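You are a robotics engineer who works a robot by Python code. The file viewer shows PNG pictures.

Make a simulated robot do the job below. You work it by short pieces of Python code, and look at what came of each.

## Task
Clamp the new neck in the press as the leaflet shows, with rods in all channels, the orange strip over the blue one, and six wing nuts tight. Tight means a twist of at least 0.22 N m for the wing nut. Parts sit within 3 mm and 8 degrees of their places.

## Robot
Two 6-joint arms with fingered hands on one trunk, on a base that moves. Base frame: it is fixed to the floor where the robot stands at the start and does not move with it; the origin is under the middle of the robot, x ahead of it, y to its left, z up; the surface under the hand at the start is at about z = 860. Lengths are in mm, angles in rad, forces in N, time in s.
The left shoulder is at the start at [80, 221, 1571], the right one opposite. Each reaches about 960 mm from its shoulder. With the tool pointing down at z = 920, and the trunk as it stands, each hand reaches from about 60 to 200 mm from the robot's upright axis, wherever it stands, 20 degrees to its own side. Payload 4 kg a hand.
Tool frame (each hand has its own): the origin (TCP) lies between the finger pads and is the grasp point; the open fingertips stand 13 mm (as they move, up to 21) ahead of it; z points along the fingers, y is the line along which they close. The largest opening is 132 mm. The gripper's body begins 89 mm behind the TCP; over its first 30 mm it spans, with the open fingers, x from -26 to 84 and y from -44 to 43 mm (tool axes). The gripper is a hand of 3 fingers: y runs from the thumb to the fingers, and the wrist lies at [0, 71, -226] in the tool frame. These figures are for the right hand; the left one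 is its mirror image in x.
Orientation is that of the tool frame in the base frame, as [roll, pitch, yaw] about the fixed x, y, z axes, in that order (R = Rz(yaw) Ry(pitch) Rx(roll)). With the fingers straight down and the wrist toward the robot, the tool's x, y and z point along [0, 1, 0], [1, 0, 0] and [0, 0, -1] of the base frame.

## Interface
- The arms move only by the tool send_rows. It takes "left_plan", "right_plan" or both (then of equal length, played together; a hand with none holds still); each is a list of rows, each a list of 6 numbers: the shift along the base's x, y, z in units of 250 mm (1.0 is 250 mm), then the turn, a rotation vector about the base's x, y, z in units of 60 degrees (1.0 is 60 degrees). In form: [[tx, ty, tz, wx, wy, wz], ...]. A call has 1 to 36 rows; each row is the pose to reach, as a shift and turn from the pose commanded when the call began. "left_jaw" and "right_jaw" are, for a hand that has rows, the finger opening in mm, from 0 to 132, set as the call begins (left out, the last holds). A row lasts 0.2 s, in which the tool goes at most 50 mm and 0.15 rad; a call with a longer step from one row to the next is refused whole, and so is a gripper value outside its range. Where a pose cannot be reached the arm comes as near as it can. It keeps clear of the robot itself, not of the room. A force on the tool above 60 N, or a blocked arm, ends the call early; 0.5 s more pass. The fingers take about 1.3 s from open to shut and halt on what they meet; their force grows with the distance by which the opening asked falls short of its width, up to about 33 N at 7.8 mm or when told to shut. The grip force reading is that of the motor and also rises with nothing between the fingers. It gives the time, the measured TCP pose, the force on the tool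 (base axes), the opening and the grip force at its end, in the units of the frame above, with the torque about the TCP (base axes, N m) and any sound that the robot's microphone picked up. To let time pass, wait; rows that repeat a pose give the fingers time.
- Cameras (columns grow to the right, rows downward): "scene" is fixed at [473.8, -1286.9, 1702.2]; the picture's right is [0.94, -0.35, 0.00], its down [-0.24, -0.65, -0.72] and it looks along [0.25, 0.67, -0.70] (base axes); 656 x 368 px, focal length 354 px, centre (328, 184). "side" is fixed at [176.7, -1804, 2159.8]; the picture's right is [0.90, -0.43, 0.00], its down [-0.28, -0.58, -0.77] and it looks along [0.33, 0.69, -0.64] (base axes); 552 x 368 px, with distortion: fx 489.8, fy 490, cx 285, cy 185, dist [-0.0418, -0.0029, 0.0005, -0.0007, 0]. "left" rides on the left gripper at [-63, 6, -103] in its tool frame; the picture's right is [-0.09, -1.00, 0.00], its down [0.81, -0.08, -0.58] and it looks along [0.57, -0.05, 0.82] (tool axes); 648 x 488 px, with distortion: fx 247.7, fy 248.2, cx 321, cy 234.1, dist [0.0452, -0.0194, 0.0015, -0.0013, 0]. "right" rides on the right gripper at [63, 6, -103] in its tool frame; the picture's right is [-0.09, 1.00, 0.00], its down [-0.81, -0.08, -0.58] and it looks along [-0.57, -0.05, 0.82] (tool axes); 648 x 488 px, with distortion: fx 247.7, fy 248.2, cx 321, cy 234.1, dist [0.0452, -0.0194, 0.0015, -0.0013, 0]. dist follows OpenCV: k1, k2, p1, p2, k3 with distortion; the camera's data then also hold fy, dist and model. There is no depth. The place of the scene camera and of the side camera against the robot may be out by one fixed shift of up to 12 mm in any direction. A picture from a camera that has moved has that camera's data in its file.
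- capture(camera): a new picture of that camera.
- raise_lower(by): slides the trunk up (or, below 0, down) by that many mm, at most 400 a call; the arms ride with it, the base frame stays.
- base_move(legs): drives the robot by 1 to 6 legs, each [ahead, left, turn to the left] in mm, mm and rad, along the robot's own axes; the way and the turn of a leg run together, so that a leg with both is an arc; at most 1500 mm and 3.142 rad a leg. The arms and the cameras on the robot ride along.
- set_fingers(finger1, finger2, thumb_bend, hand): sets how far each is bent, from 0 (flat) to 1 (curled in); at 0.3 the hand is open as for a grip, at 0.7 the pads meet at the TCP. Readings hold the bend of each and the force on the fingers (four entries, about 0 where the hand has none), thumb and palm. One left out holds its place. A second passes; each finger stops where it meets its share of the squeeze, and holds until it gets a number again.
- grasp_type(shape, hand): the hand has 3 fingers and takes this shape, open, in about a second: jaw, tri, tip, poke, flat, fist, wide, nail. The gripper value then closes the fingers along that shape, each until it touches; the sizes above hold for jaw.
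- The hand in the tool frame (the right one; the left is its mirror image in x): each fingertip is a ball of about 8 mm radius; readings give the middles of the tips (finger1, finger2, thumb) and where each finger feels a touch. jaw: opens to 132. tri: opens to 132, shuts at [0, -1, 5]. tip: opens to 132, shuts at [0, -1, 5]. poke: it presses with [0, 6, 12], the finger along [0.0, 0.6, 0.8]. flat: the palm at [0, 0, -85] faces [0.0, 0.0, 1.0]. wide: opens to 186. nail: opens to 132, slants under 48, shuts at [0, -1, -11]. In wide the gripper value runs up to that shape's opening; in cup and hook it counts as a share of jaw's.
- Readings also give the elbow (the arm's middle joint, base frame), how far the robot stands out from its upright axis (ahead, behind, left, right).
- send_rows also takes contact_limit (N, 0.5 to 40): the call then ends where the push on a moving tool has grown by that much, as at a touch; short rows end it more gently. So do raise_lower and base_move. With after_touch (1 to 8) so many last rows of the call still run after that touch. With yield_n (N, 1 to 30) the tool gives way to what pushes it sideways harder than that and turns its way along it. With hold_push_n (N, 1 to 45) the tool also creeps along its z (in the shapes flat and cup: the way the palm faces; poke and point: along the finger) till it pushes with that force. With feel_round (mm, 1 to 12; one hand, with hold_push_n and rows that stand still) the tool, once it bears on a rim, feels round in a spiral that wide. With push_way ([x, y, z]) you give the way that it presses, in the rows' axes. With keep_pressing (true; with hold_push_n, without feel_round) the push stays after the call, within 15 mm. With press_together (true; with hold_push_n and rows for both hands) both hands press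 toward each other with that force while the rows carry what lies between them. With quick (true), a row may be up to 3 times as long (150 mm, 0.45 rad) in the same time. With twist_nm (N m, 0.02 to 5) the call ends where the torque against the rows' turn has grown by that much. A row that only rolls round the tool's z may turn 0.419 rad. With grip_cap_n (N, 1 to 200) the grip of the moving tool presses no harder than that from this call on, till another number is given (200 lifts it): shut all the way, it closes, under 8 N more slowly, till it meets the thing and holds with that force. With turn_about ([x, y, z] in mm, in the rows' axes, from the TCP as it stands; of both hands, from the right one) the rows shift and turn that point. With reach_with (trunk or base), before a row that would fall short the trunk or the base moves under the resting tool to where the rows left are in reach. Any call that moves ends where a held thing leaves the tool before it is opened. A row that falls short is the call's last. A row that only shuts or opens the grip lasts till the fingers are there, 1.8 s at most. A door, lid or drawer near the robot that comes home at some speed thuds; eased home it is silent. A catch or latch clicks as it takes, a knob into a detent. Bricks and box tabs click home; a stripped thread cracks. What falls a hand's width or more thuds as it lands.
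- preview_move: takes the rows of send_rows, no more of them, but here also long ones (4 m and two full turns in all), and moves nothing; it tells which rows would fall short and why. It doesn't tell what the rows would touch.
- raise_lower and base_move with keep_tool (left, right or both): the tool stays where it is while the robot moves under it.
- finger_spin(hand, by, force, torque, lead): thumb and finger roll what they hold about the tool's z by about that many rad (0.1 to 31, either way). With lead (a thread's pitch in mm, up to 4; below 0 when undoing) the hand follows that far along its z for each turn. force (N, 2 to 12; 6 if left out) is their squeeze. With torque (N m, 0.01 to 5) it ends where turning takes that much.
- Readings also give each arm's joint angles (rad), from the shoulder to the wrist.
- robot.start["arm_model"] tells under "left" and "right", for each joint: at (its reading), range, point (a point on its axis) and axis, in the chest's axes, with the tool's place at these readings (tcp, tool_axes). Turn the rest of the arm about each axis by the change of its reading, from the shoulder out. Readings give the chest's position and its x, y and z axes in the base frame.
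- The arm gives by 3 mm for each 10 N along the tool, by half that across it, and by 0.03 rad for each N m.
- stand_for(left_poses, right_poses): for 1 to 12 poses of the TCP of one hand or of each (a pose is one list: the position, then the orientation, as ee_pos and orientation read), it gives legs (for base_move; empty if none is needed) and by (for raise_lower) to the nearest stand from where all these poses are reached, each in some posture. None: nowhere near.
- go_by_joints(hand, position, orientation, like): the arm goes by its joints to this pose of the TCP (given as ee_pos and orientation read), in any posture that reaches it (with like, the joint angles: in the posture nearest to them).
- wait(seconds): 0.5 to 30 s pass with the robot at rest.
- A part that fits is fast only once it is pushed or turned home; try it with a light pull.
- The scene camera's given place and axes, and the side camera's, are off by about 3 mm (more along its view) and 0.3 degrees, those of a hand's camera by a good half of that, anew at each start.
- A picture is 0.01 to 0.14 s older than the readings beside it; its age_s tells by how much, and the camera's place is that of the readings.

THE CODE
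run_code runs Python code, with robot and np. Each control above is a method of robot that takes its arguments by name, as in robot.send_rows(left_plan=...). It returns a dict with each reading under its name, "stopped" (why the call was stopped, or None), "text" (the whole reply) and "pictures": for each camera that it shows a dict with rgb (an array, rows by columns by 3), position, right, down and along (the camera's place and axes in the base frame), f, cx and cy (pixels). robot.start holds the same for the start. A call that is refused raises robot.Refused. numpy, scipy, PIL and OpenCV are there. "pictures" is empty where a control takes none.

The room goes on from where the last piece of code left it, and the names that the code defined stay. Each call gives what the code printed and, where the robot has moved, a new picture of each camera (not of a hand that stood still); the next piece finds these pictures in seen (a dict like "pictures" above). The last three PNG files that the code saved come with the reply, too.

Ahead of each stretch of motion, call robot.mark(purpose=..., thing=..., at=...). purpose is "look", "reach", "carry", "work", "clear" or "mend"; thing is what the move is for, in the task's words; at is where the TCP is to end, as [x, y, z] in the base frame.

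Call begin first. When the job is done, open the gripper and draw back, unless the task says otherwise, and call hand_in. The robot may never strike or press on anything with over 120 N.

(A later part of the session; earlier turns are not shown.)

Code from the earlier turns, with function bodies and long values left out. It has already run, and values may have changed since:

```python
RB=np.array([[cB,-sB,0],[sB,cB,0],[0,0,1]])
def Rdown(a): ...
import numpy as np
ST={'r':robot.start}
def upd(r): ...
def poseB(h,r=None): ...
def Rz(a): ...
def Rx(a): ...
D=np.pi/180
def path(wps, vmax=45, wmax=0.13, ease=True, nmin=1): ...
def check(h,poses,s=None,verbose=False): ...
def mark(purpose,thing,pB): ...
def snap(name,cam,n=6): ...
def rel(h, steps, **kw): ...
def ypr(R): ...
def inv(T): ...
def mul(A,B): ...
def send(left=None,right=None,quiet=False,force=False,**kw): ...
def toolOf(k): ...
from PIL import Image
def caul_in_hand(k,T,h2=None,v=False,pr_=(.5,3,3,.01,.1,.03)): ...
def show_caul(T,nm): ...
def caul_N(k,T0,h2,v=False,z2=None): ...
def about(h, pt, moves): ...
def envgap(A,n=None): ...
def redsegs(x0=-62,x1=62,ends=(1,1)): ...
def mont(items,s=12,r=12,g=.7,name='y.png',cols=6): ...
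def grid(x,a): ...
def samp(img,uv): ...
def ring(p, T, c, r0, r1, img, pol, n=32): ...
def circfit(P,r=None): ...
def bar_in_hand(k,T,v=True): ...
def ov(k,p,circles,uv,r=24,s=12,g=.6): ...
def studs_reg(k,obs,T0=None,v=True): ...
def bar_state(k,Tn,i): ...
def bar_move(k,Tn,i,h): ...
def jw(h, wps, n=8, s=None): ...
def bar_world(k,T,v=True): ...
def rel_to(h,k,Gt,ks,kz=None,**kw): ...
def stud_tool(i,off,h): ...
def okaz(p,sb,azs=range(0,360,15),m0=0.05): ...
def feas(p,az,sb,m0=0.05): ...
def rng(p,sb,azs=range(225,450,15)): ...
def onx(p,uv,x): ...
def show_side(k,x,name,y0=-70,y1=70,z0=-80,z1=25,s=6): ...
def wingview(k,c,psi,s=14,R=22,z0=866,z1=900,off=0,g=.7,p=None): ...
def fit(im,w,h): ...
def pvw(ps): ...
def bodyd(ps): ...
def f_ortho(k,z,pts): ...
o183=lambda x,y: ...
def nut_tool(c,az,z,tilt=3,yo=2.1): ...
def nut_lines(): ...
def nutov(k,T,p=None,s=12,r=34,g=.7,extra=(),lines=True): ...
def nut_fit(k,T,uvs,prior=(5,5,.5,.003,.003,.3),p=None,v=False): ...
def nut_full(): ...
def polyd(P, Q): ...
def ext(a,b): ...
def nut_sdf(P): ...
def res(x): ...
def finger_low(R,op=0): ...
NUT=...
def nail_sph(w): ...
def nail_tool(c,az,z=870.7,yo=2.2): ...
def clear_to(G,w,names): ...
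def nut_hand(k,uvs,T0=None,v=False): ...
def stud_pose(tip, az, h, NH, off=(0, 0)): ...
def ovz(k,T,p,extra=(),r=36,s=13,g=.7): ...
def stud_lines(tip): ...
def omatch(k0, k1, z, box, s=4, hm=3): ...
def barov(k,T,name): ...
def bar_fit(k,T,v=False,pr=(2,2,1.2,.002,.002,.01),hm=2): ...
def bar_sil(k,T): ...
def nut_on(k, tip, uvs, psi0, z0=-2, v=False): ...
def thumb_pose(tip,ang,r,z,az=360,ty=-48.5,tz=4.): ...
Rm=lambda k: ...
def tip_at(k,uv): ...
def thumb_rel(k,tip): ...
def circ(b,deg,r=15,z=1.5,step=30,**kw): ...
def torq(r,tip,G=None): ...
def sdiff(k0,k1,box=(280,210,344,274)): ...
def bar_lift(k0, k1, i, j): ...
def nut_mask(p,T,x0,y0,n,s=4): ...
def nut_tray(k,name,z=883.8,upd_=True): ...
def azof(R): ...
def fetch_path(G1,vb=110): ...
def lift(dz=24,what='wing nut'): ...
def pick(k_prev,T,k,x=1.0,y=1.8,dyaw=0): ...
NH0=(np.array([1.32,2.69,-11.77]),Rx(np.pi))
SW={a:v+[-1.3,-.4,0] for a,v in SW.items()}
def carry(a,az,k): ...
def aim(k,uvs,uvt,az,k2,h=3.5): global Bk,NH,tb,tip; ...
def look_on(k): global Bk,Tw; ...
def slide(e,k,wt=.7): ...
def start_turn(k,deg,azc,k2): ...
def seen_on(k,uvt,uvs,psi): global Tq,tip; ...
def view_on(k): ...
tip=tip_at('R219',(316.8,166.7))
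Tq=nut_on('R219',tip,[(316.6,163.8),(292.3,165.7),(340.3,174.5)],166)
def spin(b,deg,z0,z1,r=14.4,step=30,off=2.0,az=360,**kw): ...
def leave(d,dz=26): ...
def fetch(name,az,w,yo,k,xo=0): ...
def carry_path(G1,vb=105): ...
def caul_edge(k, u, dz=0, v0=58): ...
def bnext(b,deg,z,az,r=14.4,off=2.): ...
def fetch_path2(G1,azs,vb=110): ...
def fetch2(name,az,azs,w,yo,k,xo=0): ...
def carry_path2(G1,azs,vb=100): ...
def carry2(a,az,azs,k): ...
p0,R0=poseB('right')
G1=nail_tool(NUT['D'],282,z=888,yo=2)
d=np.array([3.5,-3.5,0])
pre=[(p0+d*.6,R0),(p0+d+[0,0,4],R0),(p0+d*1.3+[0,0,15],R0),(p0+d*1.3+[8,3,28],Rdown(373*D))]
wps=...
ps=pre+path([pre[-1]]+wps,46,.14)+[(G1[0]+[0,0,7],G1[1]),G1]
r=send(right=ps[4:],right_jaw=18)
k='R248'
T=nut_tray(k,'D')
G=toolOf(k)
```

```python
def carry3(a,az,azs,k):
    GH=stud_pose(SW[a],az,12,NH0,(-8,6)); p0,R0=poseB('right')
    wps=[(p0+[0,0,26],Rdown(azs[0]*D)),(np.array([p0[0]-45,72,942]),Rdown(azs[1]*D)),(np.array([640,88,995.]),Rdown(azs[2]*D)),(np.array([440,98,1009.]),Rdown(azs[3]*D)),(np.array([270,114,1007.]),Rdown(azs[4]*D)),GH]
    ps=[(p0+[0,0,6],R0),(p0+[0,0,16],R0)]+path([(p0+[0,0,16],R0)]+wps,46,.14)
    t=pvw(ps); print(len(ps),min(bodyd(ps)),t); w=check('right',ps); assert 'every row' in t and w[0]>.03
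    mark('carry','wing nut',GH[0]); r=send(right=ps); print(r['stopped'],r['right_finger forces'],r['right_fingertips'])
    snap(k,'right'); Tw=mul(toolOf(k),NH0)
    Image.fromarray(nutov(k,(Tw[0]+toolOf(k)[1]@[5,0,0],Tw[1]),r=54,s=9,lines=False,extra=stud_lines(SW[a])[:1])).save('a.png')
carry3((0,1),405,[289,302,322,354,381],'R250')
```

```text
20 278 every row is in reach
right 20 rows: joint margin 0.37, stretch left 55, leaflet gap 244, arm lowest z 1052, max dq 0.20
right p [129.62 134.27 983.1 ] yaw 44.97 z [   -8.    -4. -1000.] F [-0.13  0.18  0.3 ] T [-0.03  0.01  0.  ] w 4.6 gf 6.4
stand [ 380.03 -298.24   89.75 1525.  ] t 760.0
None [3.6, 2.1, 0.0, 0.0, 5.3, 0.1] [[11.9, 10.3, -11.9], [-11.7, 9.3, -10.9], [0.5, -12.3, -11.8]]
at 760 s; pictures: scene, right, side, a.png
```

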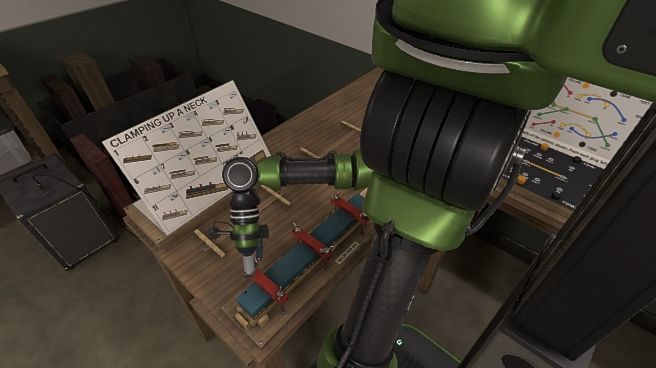

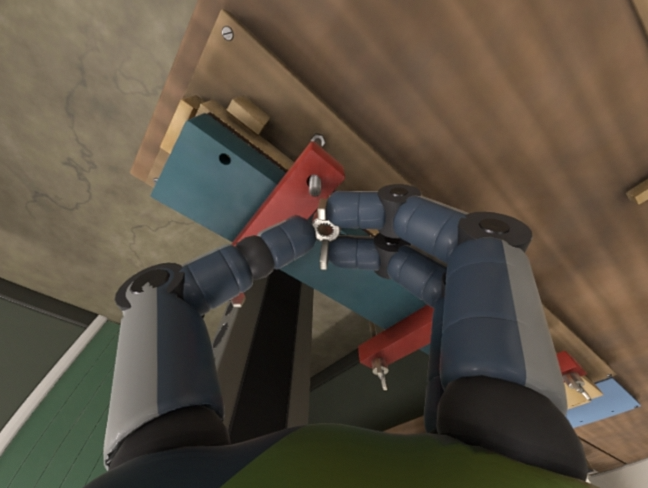

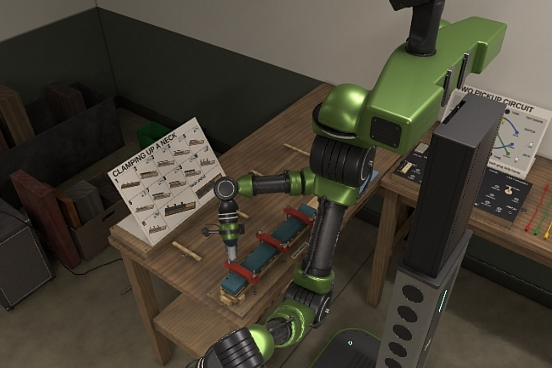

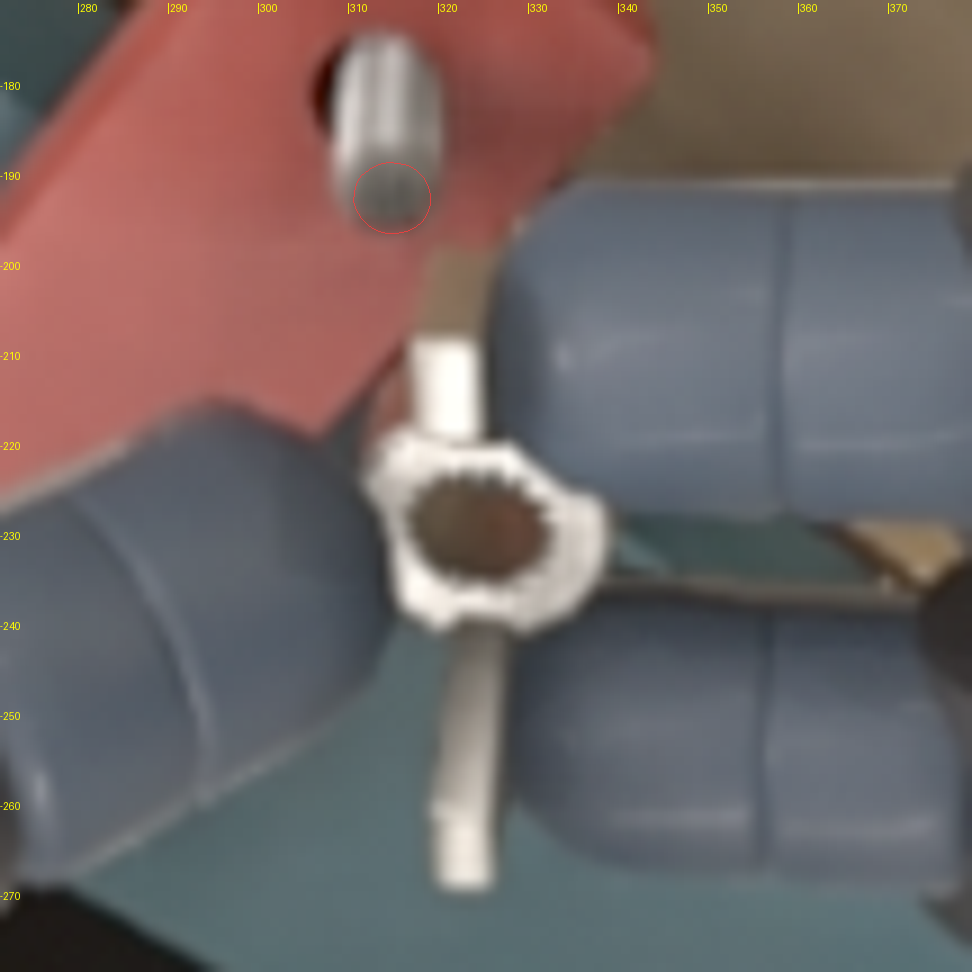

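```python
e=aim('R250',[(324.4,229.0),(320.9,213.8),(322.8,265.2)],(314.3,192.3),405,'R251')
print(caul_edge('R250',122,v0=120),caul_edge('R251',122,v0=120))
```

```text
R250 nut in tool [  2.23   1.47 -11.59] axis [-0.02  0.13  0.99] ypr [ 3.59 -0.59 -7.24]
R250 [120.7   87.75 959.28] [90.08 -0.    0.  ]
tip [120.94 141.06 975.29] in bar [53.31 -0.33 16.  ]
move [-11.23   3.77  -3.75] [-4.13  5.34  0.08]
right p [119.47 139.24 977.8 ] yaw 45.11 z [ -91.  -73. -993.] F [ 0.17 -0.32  0.1 ] T [-0.   -0.02 -0.04] w 4.6 gf 6.6
stand [ 379.99 -298.1    89.75 1525.  ] t 761.2
R251 [121.3   86.99 960.  ] [90.04  0.01 -0.  ]
base - tip by pose [-0.1  -0.05  4.38] by bar [-0.75  0.72  3.68] [3.6, 2.1, 0.1, 0.0, 5.2, 0.0]
(np.float64(127.79999999999905), np.float64(0.08486587103471675), 19) (np.float64(128.09999999999903), np.float64(3.303947106415782), 19)
at 761 s; pictures: scene, right, side, a.png
```

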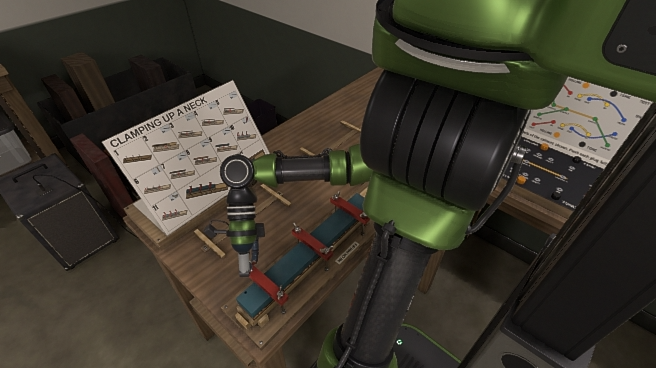

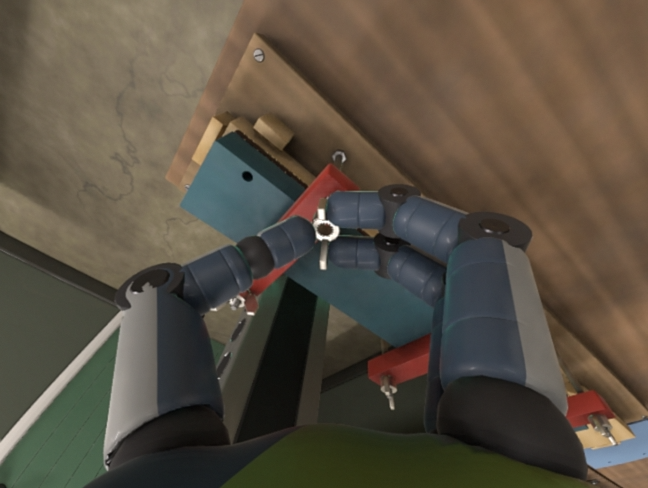

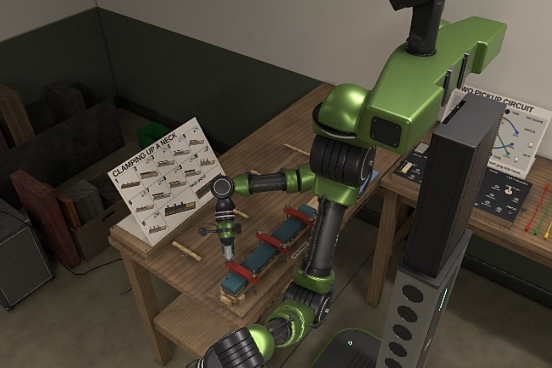

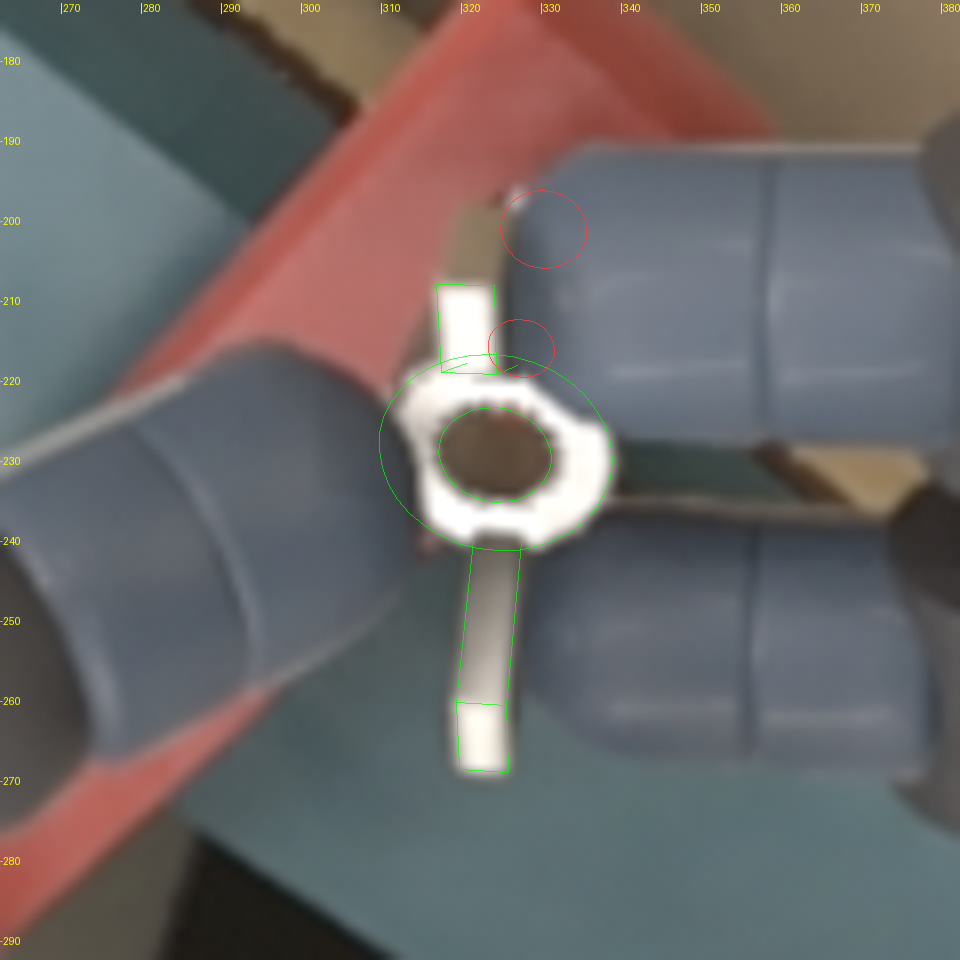

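```python
e=slide(e,'R252',wt=.55)
```

```text
STOPPED: stopped in row 11 (right hand): the force on the tool changed by as much as was asked; the commanded pose now lies on the row's line, as far along as the tool got
right p [119.88 139.59 962.9 ] yaw 45.12 z [ -95.  -74. -993.] F [ 2.76 -2.04 -1.1 ] T [-0.01  0.04 -0.02] w 4.7 gf 7.2
stand [ 380.38 -298.42   89.75 1525.  ] t 763.8
R252 [121.1   87.16 960.08] [90.07  0.01  0.  ]
base - tip by pose [ -0.41  -0.19 -10.7 ] by bar [ -0.82   0.41 -11.48] [2.9, 2.6, 0.1, 0.0, 4.3, 0.0]
at 764 s; pictures: scene, right, side, a.png
```

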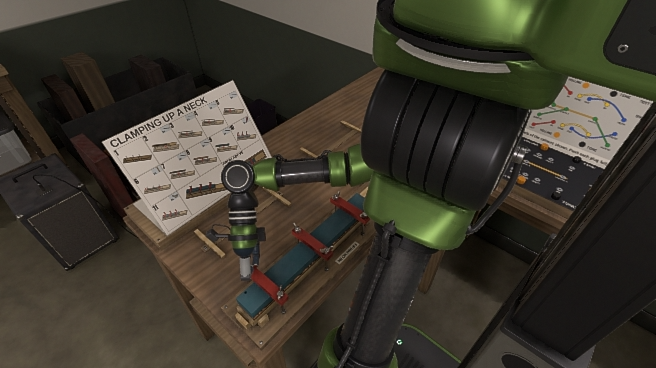

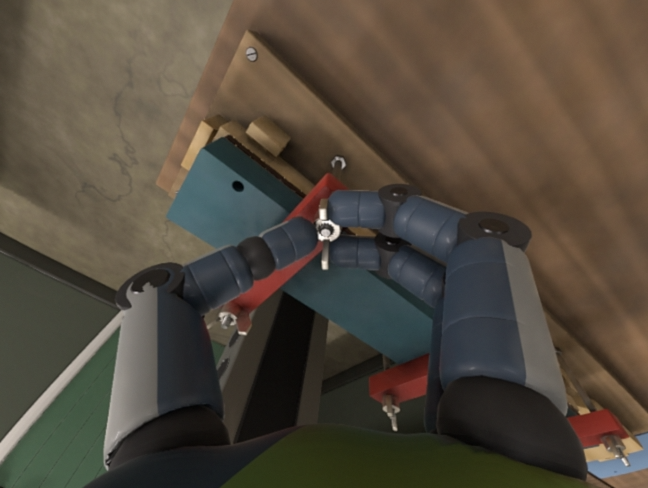

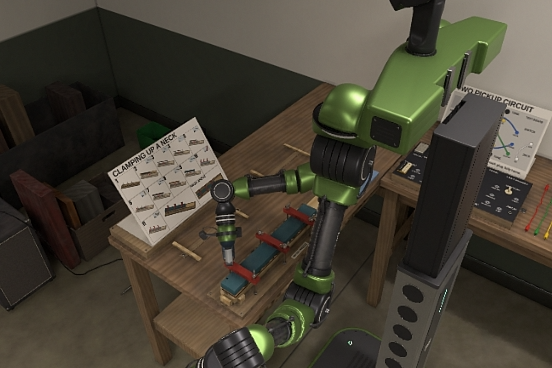

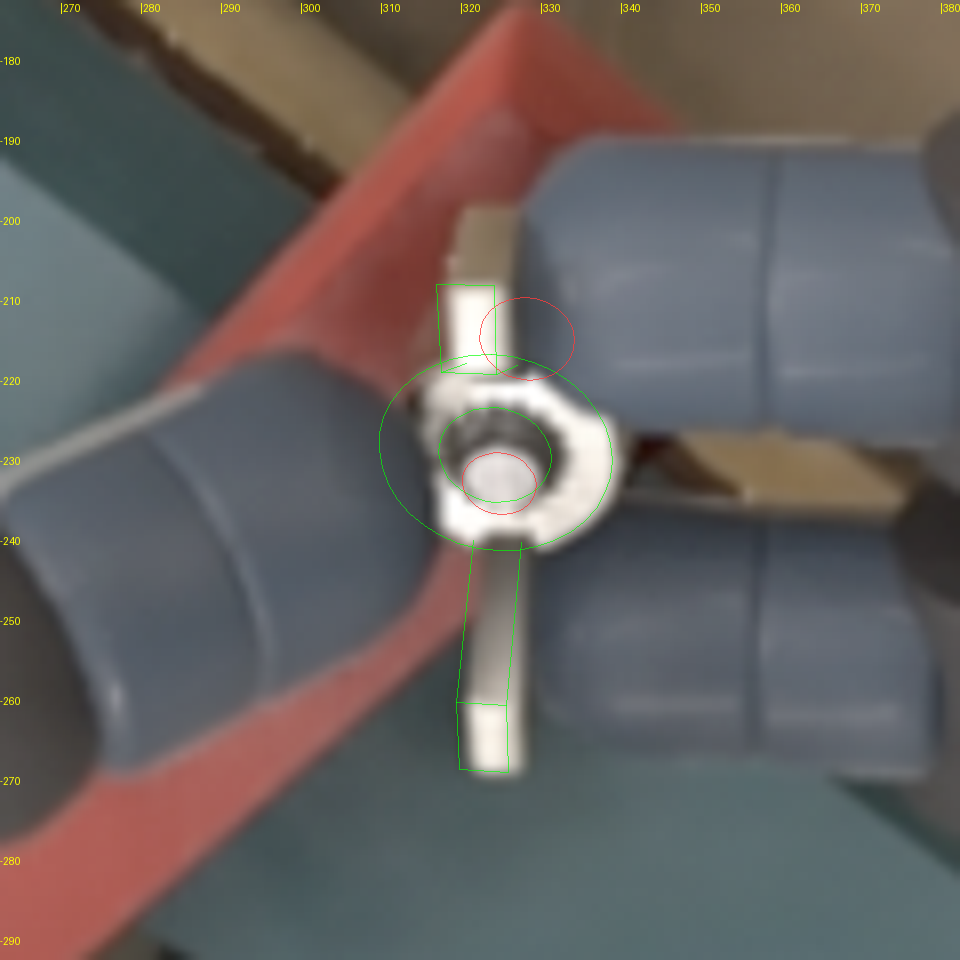

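```python
p0,R0=poseB('right')
for dg in (68,62,56):
    ps=[(p0,Rz(-a*D)@R0) for a in np.linspace(8,dg,9)]
    t=pvw(ps); print(dg,t); w=check('right',ps)
    if 'every row' in t and w[0]>.02 and w[1]>15: break
else: raise SystemExit
start_turn('R252',dg,372,'R253')
```

```text
68 every row is in reach
right 9 rows: joint margin 0.23, stretch left 46, leaflet gap 240, arm lowest z 1115, max dq 0.19
right p [118.39 142.54 963.1 ] yaw -22.53 z [-112.   63. -992.] F [6.18 1.8  2.  ] T [-0.    0.06  0.05] w 5.2 gf 6.7
stand [ 381.63 -298.64   89.75 1524.2 ] t 766.2
right p [151.11 157.95 980.6 ] yaw 12.08 z [   11.    -1. -1000.] F [-1.09 -0.78 -0.3 ] T [ 0.02  0.01 -0.03] w 78.7 gf 0.1
stand [ 379.07 -297.27   89.75 1523.9 ] t 767.9
None [[11.8, 48.6, 4.5], [-12.0, 47.9, 5.2], [0.2, -49.0, 3.9]] [0.0, 0.0, 0.0, 0.0, 0.0, 0.1]
at 768 s; pictures: scene, right, side, a.png
```

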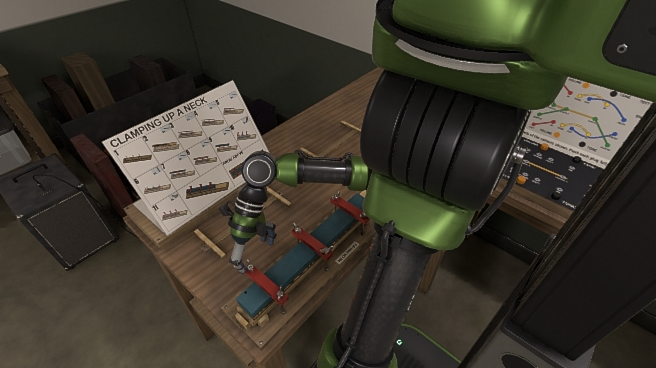

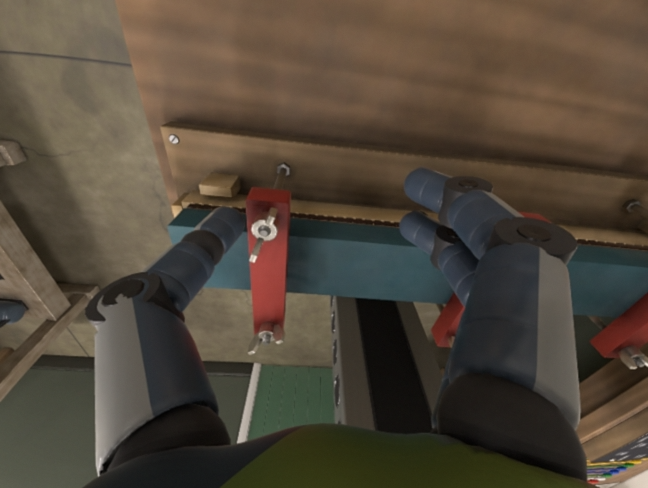

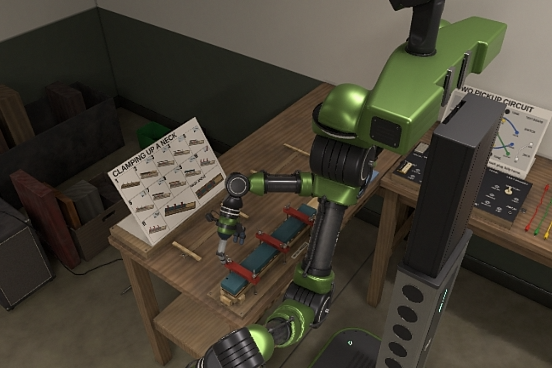

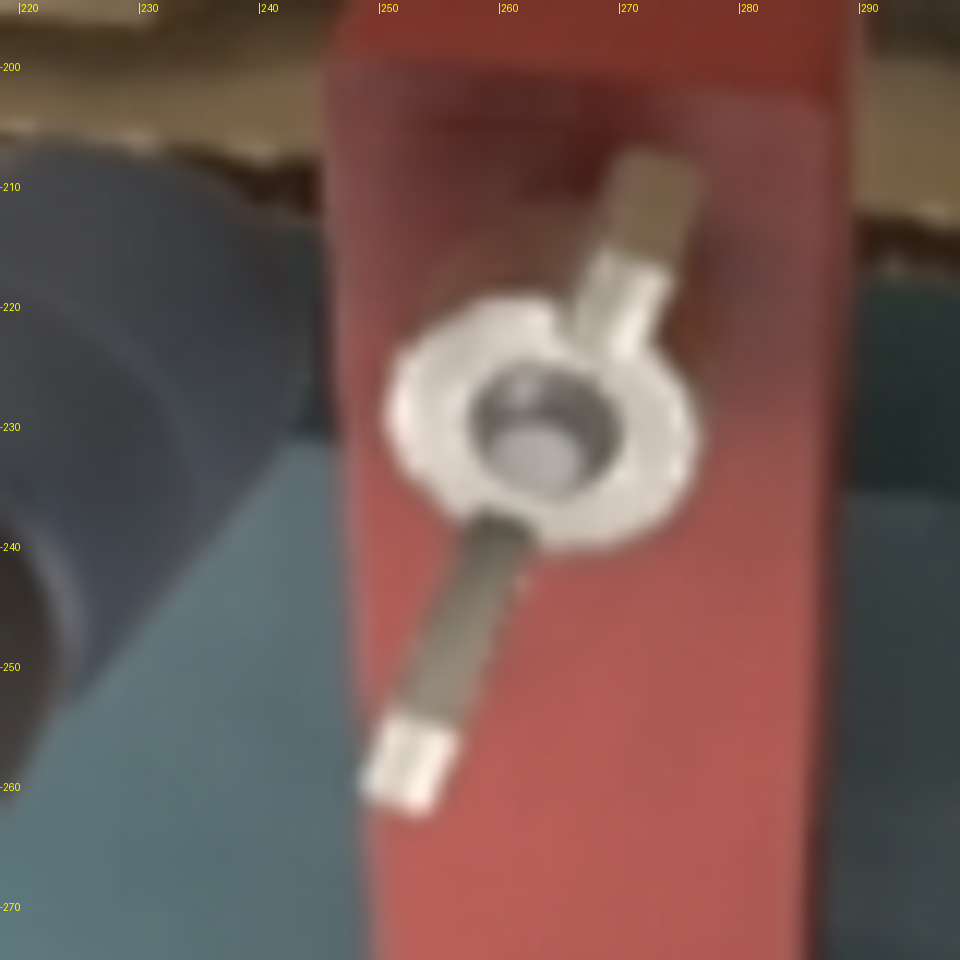

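```python
b=seen_on('R253',(263.1,232.5),[(263.8,229.9),(269.8,219.8),(252.7,258.2)],68)
r=spin(b,1080,2.4,-0.1,az=372,contact_limit=22)
view_on('R254')
```

```text
tip [122.51 142.53 975.3 ]
R253 boss top - tip -2.09  gap over bar 3.91  psi 70.1  off [0.06 0.13] res [ 0.4  0.7 -0.6  0.9  0.2 -1.4  0.2  0.5]
thumb rel tip [-17.9   3.8   0.2] r 18.3 ang 168
STOPPED: stopped in row 36 (right hand): the force on the tool changed by as much as was asked; the commanded pose now lies on the row's line, as far along as the tool got
right p [162.12 143.11 979.2 ] yaw 12.37 z [   12.   -14. -1000.] F [ 0.51  0.52 -0.5 ] T [-0.04 -0.03  0.02] w 87.8 gf 0.2
stand [ 378.13 -297.33   89.78 1523.1 ] t 779.2
  from 170 36 rows [0.0, 0.0, 0.0, 0.1, 0.1, 0.1] [-0.2, -60.7, 3.0] None []
at 779 s; pictures: scene, right, side, a.png
```

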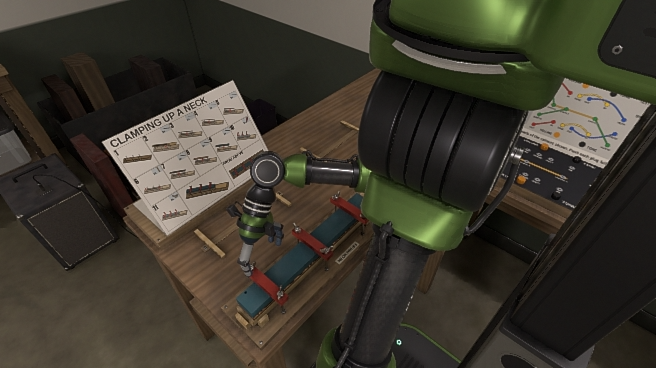

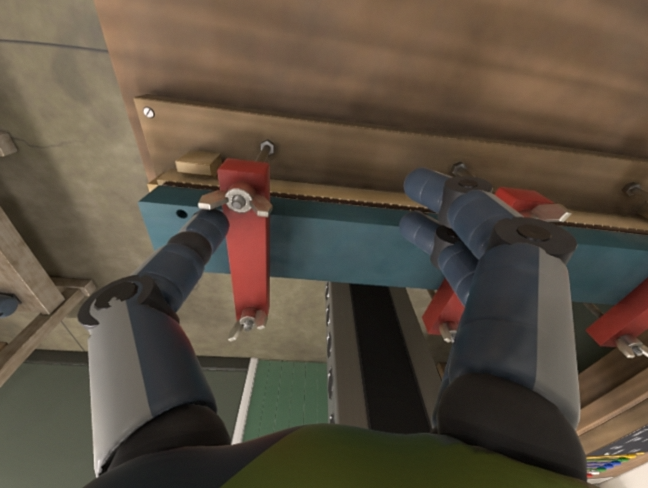

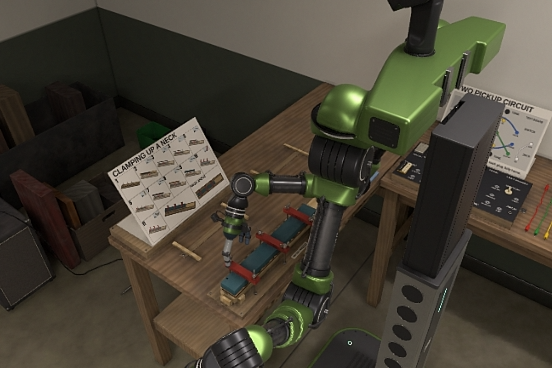

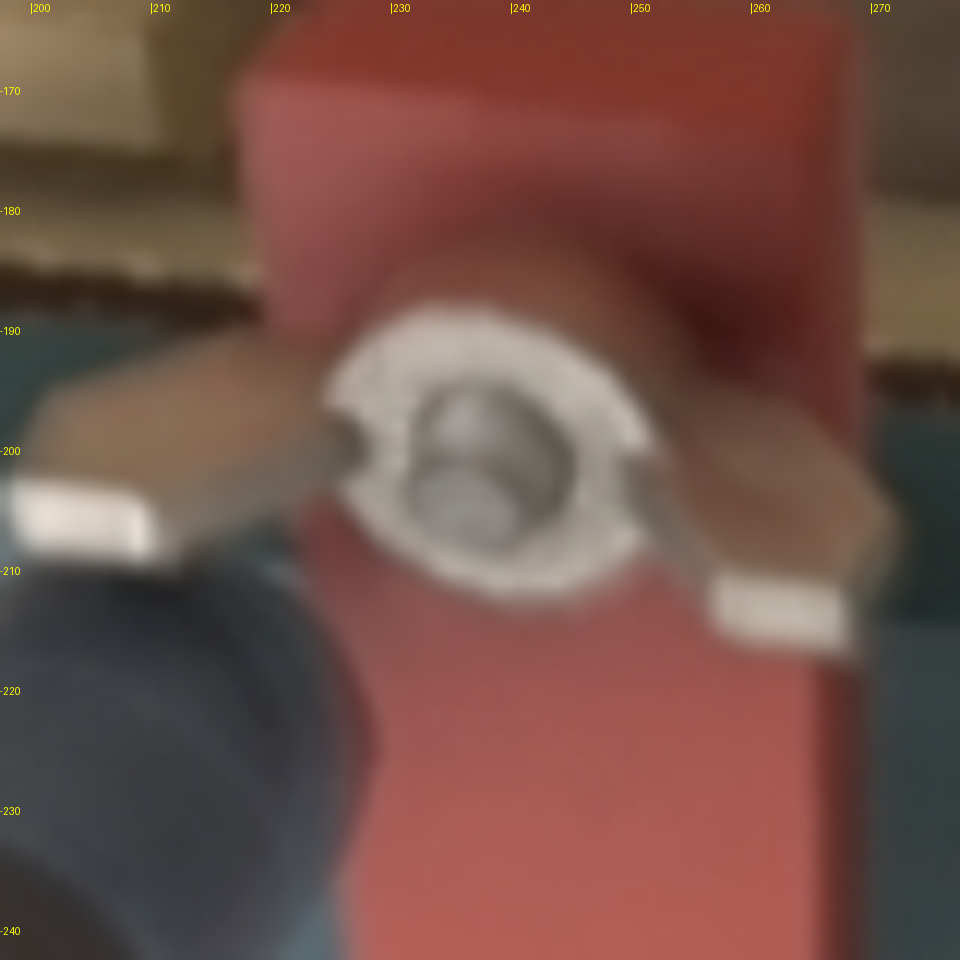

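```python
b1=seen_on('R254',(235.8,204.6),[(238.3,201.1),(262.2,213.3),(204.2,205.8)],0)
print(ST['r']['text'])
snap('S254','scene',12)
Image.fromarray(sdiff('S248','S254',box=(236,250,300,314))).save('a.png')
bar_fit('R254',Bk,pr=(2,2,2,.03,.03,.03)); bar_fit('R253',Bk,pr=(2,2,2,.03,.03,.03))
```

```text
tip [121.03 141.49 975.3 ]
R254 boss top - tip -4.14  gap over bar 1.86  psi -2.1  off [ 0.19 -0.1 ] res [ 0.4 -1.  -0.6  0.4 -0.2  0.4  0.8 -0.4]
thumb rel tip [ -5.1 -12.   -0.3] r 13.0 ang -113
clock: 779.2
left_ee_pos: [246.4, -1300.9, 1144.9]
left_orientation: [3.138, 0.004, 1.006]
left_force: [-0.5, 0.4, -0.2]
left_torque: [0.02, 0.01, -0.01]
left_width: 71.1
left_finger_force: 0.0
left_shape: jaw
left_bend: [0.49, 0.48, 0.48]
left_finger forces: [0.0, 0.0, 0.0, 0.0, 0.0, 0.1]
left_fingertips: [[-12.8, 42.9, 5.4], [12.1, 43.6, 4.3], [-0.4, -45.5, 4.6]]
left_joint angles: [1.714, 0.333, 0.0, 1.934, 0.677, -1.881, 2.29]
left_elbow: [542.4, -1168.3, 1182.9]
right_ee_pos: [503.6, -759.4, 979.2]
right_orientation: [3.133, 0.016, 2.277]
right_force: [0.2, 0.7, -0.5]
right_torque: [-0.02, -0.04, 0.02]
right_width: 87.8
right_finger_force: 0.2
right_shape: nail
right_bend: [0.46, 0.46, 0.41]
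right_finger forces: [0.0, 0.0, 0.0, 0.1, 0.1, 0.1]
right_fingertips: [[11.8, 48.6, 4.5], [-12.0, 47.9, 5.2], [-0.2, -60.7, 3.0]]
right_joint angles: [-0.78, 0.405, 0.0, 1.316, 0.592, -1.356, 2.115]
right_elbow: [888.9, -814.0, 1193.0]
right joints allow a turn about the tool's z of: [0.698, -1.396]
trunk travel left (down, up): [-777.0, 63.0]
robot x, y, heading: [902.1, -1042.1, 2.056]
stands out: [530.0, 290.0, 781.0, 317.0]
chest position: [898.6, -1043.7, 1523.1]
chest axes: [[-0.4677, 0.8839, -0.0023], [-0.8839, -0.4677, -0.0035], [-0.0042, 0.0004, 1.0]]
stopped in row 36 (right hand): the force on the tool changed by as much as was asked; the commanded pose now lies on the row's line, as far along as the tool got
R254 [119.73  86.71 957.17] [88.75 -0.58  5.49]
R253 [121.18  88.21 958.06] [89.23 -0.43  1.66]
at 779 s; pictures: a.png
```

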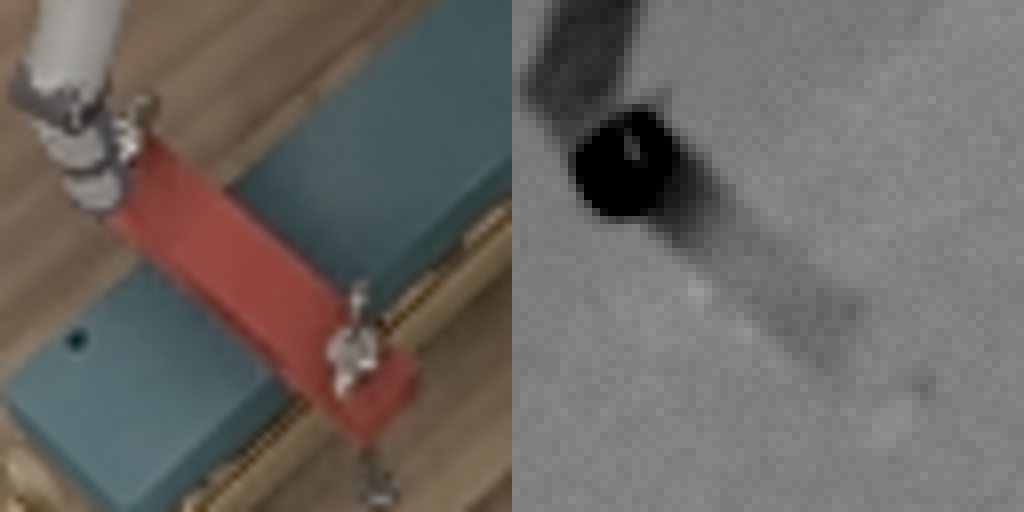

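```python
az=372; ey=np.array([np.cos(az*D),np.sin(az*D),0])
def cpt(a,z,r=14.4,off=2.): return np.array([r*np.cos(a*D),r*np.sin(a*D),z])+off*ey
pts=[np.array([-7,-13,-.3]),cpt(232,-.3,15.5),cpt(222,-.3),cpt(212,-.3),cpt(202,-.3),cpt(192,-.3),cpt(192,-.3),cpt(192,-.3)]
mark('work','wing nut',poseB('right')[0]+pts[-1]-b1)
r=rel('right',[p-b1 for p in pts],right_jaw=80,contact_limit=9); print(r['right_finger forces'],r['right_fingertips'],r.get('right_touch'))
view_on('R255'); torq(r,tip,toolOf('R255'))
```

```text
right p [156.88 149.87 979.7 ] yaw 12.71 z [   10.   -12. -1000.] F [-0.69 -4.05  0.9 ] T [-0.04  0.05  0.19] w 81.3 gf 0.2
stand [ 379.86 -299.62   89.76 1523.9 ] t 781.1
  meanF [ 0.07 -4.32  1.21]
[0.0, 0.0, 0.0, 0.0, 4.0, 0.0] [[11.8, 48.6, 4.5], [-12.0, 47.9, 5.2], [-0.4, -49.5, 4.6]] [None, None, [4.1, -44.9, 5.6]]
F [ 0.1 -4.3  1.2]  axis torque (F/T) 0.031  by touch 0.034 at [-8.  -0.6 -1.2]
at 781 s; pictures: scene, right, side, a.png
```

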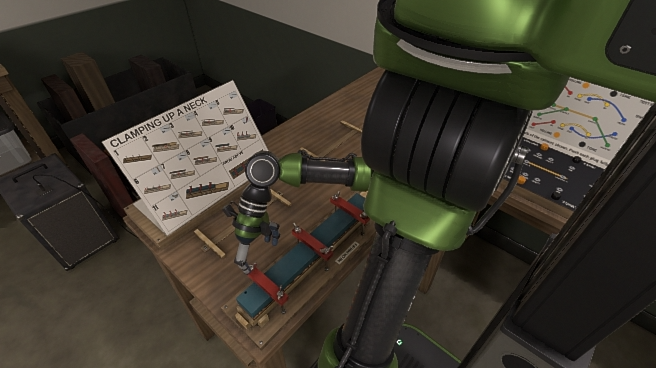

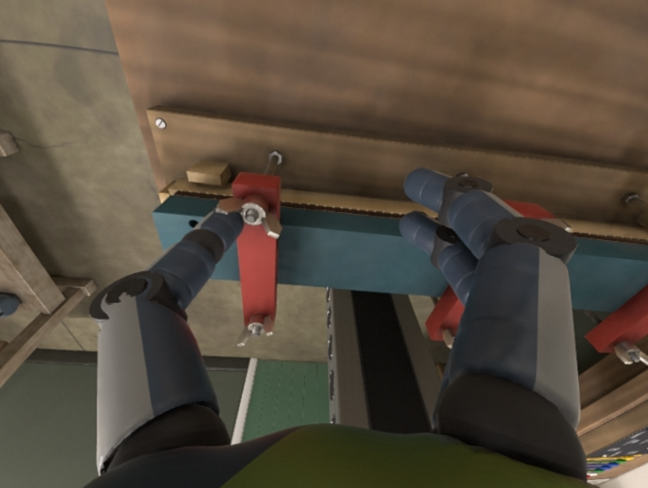

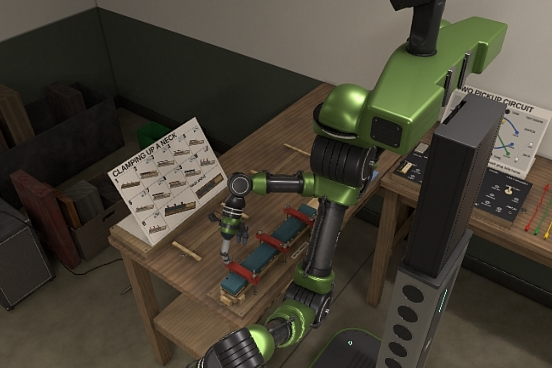

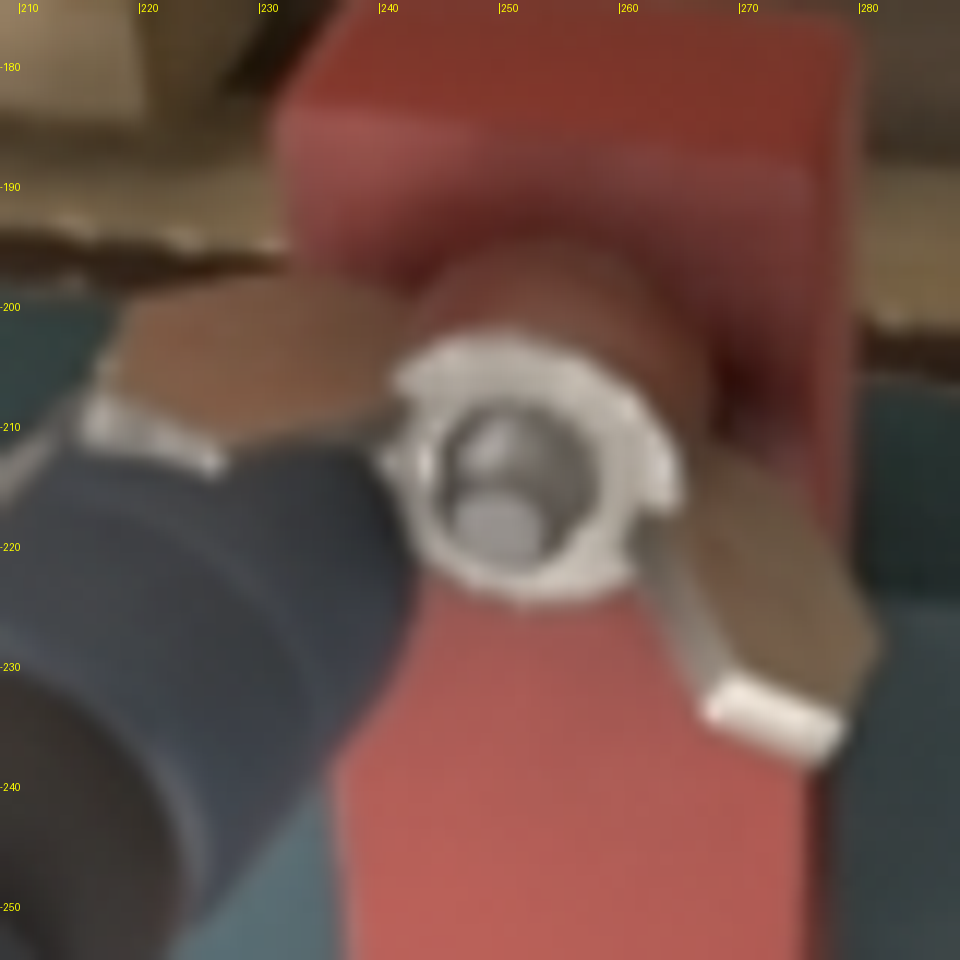

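```python
b=seen_on('R255',(249.6,218.3),[(251.5,214.6),(272.7,234.2),(221,210.8)],-20)
print(toolOf('R255')[0],poseB('right')[0])
```

```text
tip [121.34 140.5  975.3 ]
R255 boss top - tip -4.19  gap over bar 1.81  psi -24.1  off [0.12 0.09] res [ 0.4 -2.3 -1.4  0.6  0.7  1.6  0.5  0.4]
thumb rel tip [-11.2  -4.5   0.3] r 12.0 ang -158
[157.71 146.82 980.08] [156.88 149.87 979.7 ]
at 781 s; pictures: none, as the robot has not moved
```

```python
bc=np.array([-11.4,-3.4,0.1])
r=spin(bc,720,-0.2,-1.4,az=372,step=22.5,contact_limit=14)
view_on('R256'); torq(r,tip,toolOf('R256'))
```

```text
STOPPED: stopped in row 32 (right hand): the force on the tool changed by as much as was asked; the commanded pose now lies on the row's line, as far along as the tool got
right p [173.77 140.52 978.8 ] yaw 12.37 z [   12.   -16. -1000.] F [14.2  -1.01  5.  ] T [-0.04  0.11  0.05] w 76.0 gf 0.1
stand [ 382.66 -298.62   89.75 1524.3 ] t 788.8
  from -164 32 rows [0.0, 0.0, 0.0, 0.1, 16.4, 0.1] [-1.0, -45.0, 4.3] [None, None, [5.0, -50.2, 8.7]] []
F [14.2 -1.   5. ]  axis torque (F/T) 0.025  by touch 0.111 at [ 3.3 -8.  -6.2]
at 789 s; pictures: scene, right, side, a.png
```

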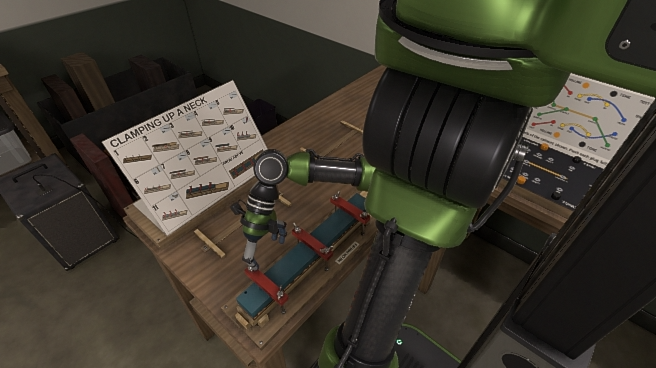

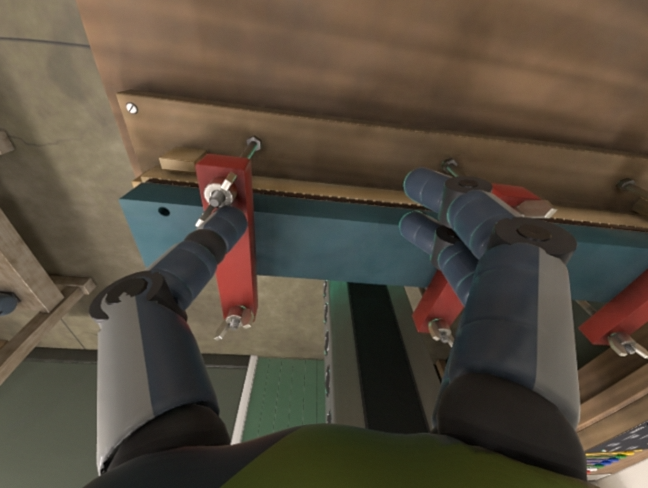

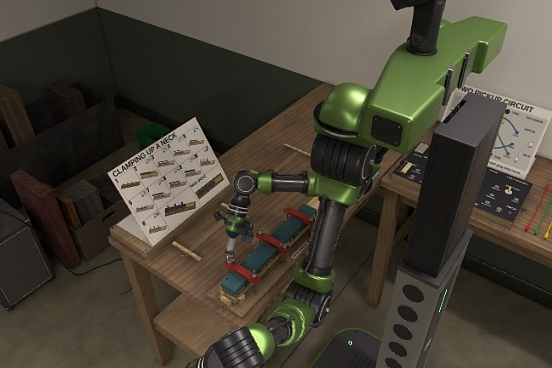

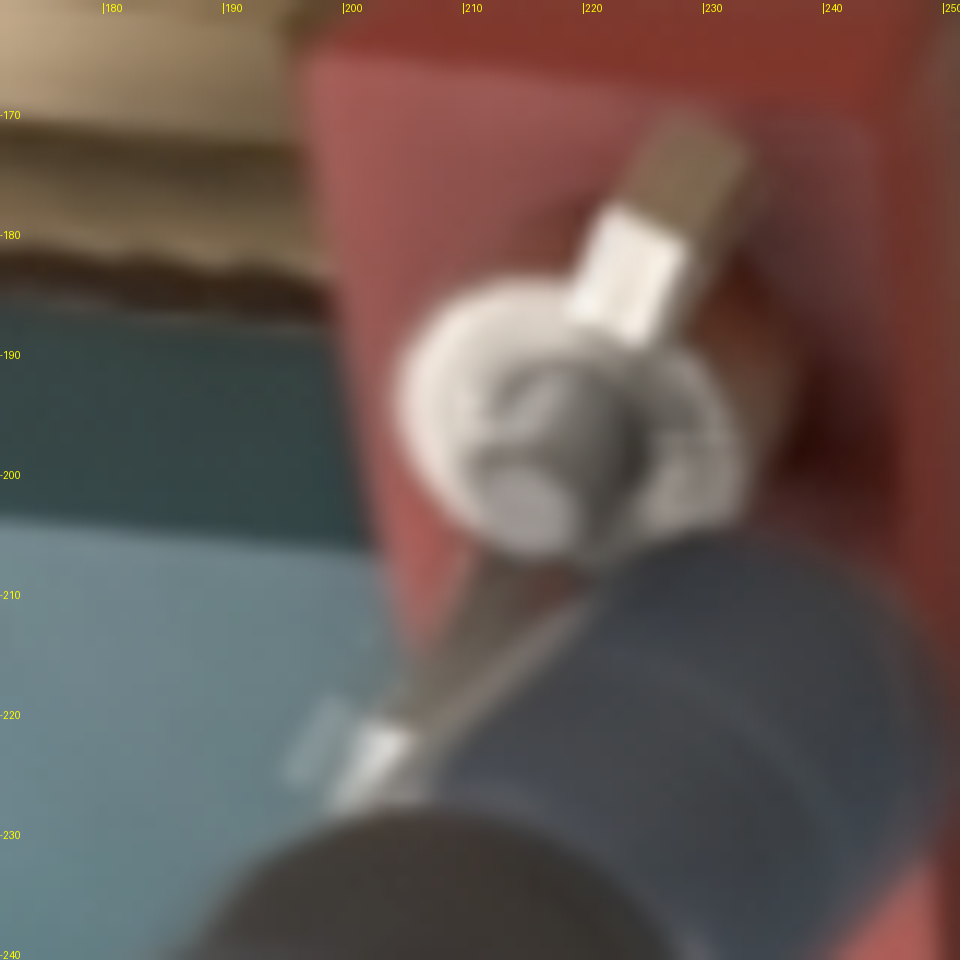

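```python
b=seen_on('R256',(214.8,202.8),[(218.8,196.6),(223.7,183.2),(202.6,224.1)],72)
for i in range(4):
    c=robot.capture(camera='right'); print({k:c[k] for k in c if k in('clock','right_force','right_torque','right_ee_pos','right_touch','right_finger forces')})
print(toolOf('R256')[0])
```

```text
tip [122.7  140.68 975.3 ]
R256 boss top - tip -6.48  gap over bar -0.48  psi 61.7  off [-0.15  0.16] res [-0.2 -1.6 -0.1  1.4  0.6  0.4 -0.6  0.6]
thumb rel tip [  4.3 -12.7  -1.6] r 13.4 ang -71
{}
{}
{}
{}
[174.61 138.45 978.39]
at 793 s; pictures: none, as the robot has not moved
```

```python
def hold_read(n=3,t=.5):
    Fs,Ts,cs=[],[],[]
    for i in range(n):
        r=robot.wait(seconds=t); Fs.append(RB.T@np.array(r.get('right_mean force',r['right_force']))); Ts.append(RB.T@np.array(r['right_torque'])); cs.append(r.get('right_touch'))
        print(np.round(Fs[-1],2),np.round(Ts[-1],3),r['right_finger forces'],r['right_fingertips'][2],cs[-1])
    upd(r); return np.mean(Fs,0),np.mean(Ts,0)
F,Tz=hold_read(3)
d=(toolOf('R256')[0]-tip)/1000; print(d, Tz[2]+d[0]*F[1]-d[1]*F[0])
```

```text
[ 0.15 -0.09  0.22] [-0.01 -0.    0.  ] [0.0, 0.0, 0.1, 0.0, 0.1, 0.1] [-0.1, -48.5, 4.1] None
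[-0.25 -0.05 -0.45] [0.05 0.03 0.  ] [0.0, 0.1, 0.0, 0.0, 0.2, 0.1] [-0.1, -48.5, 4.1] None
[ 0.03 -0.11 -0.06] [0.01 0.   0.03] [0.1, 0.0, 0.0, 0.0, 0.1, 0.0] [-0.1, -48.5, 4.1] None
[ 0.05 -0.    0.  ] 0.005647510064096125
at 798 s; pictures: scene, right, side
```

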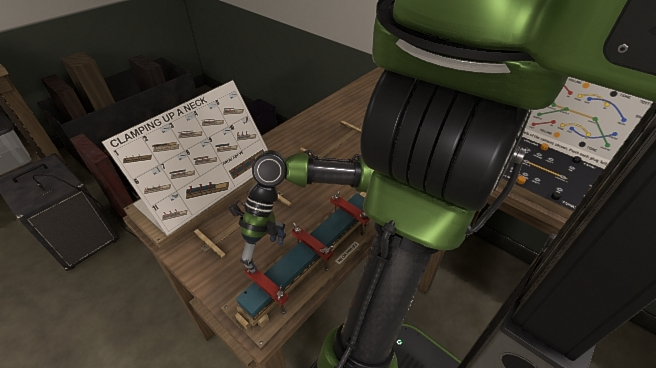

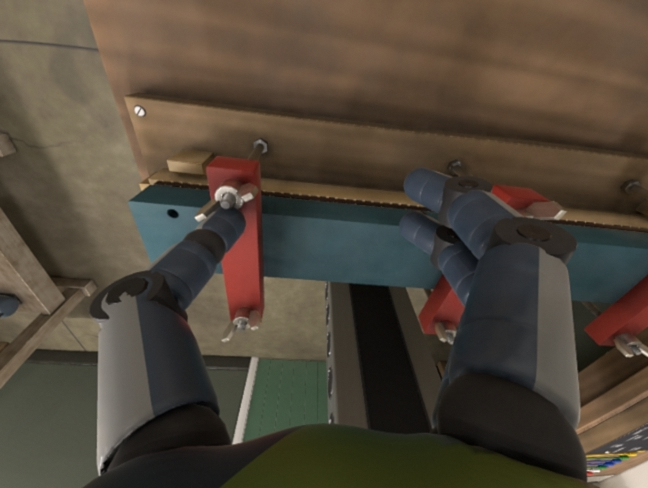

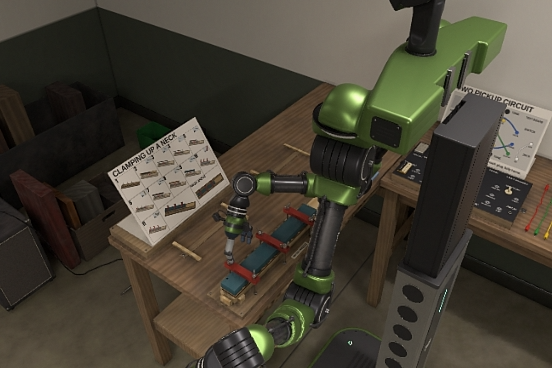

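```python
view_on('R257'); print(poseB('right')[0],toolOf('R257')[0])
snap('S257','scene',12)
Image.fromarray(sdiff('S248','S257',box=(236,250,300,314))).save('b.png')
```

```text
[170.24 140.7  978.1 ] [170.27 138.86 977.71]
at 802 s; pictures: a.png, b.png
```

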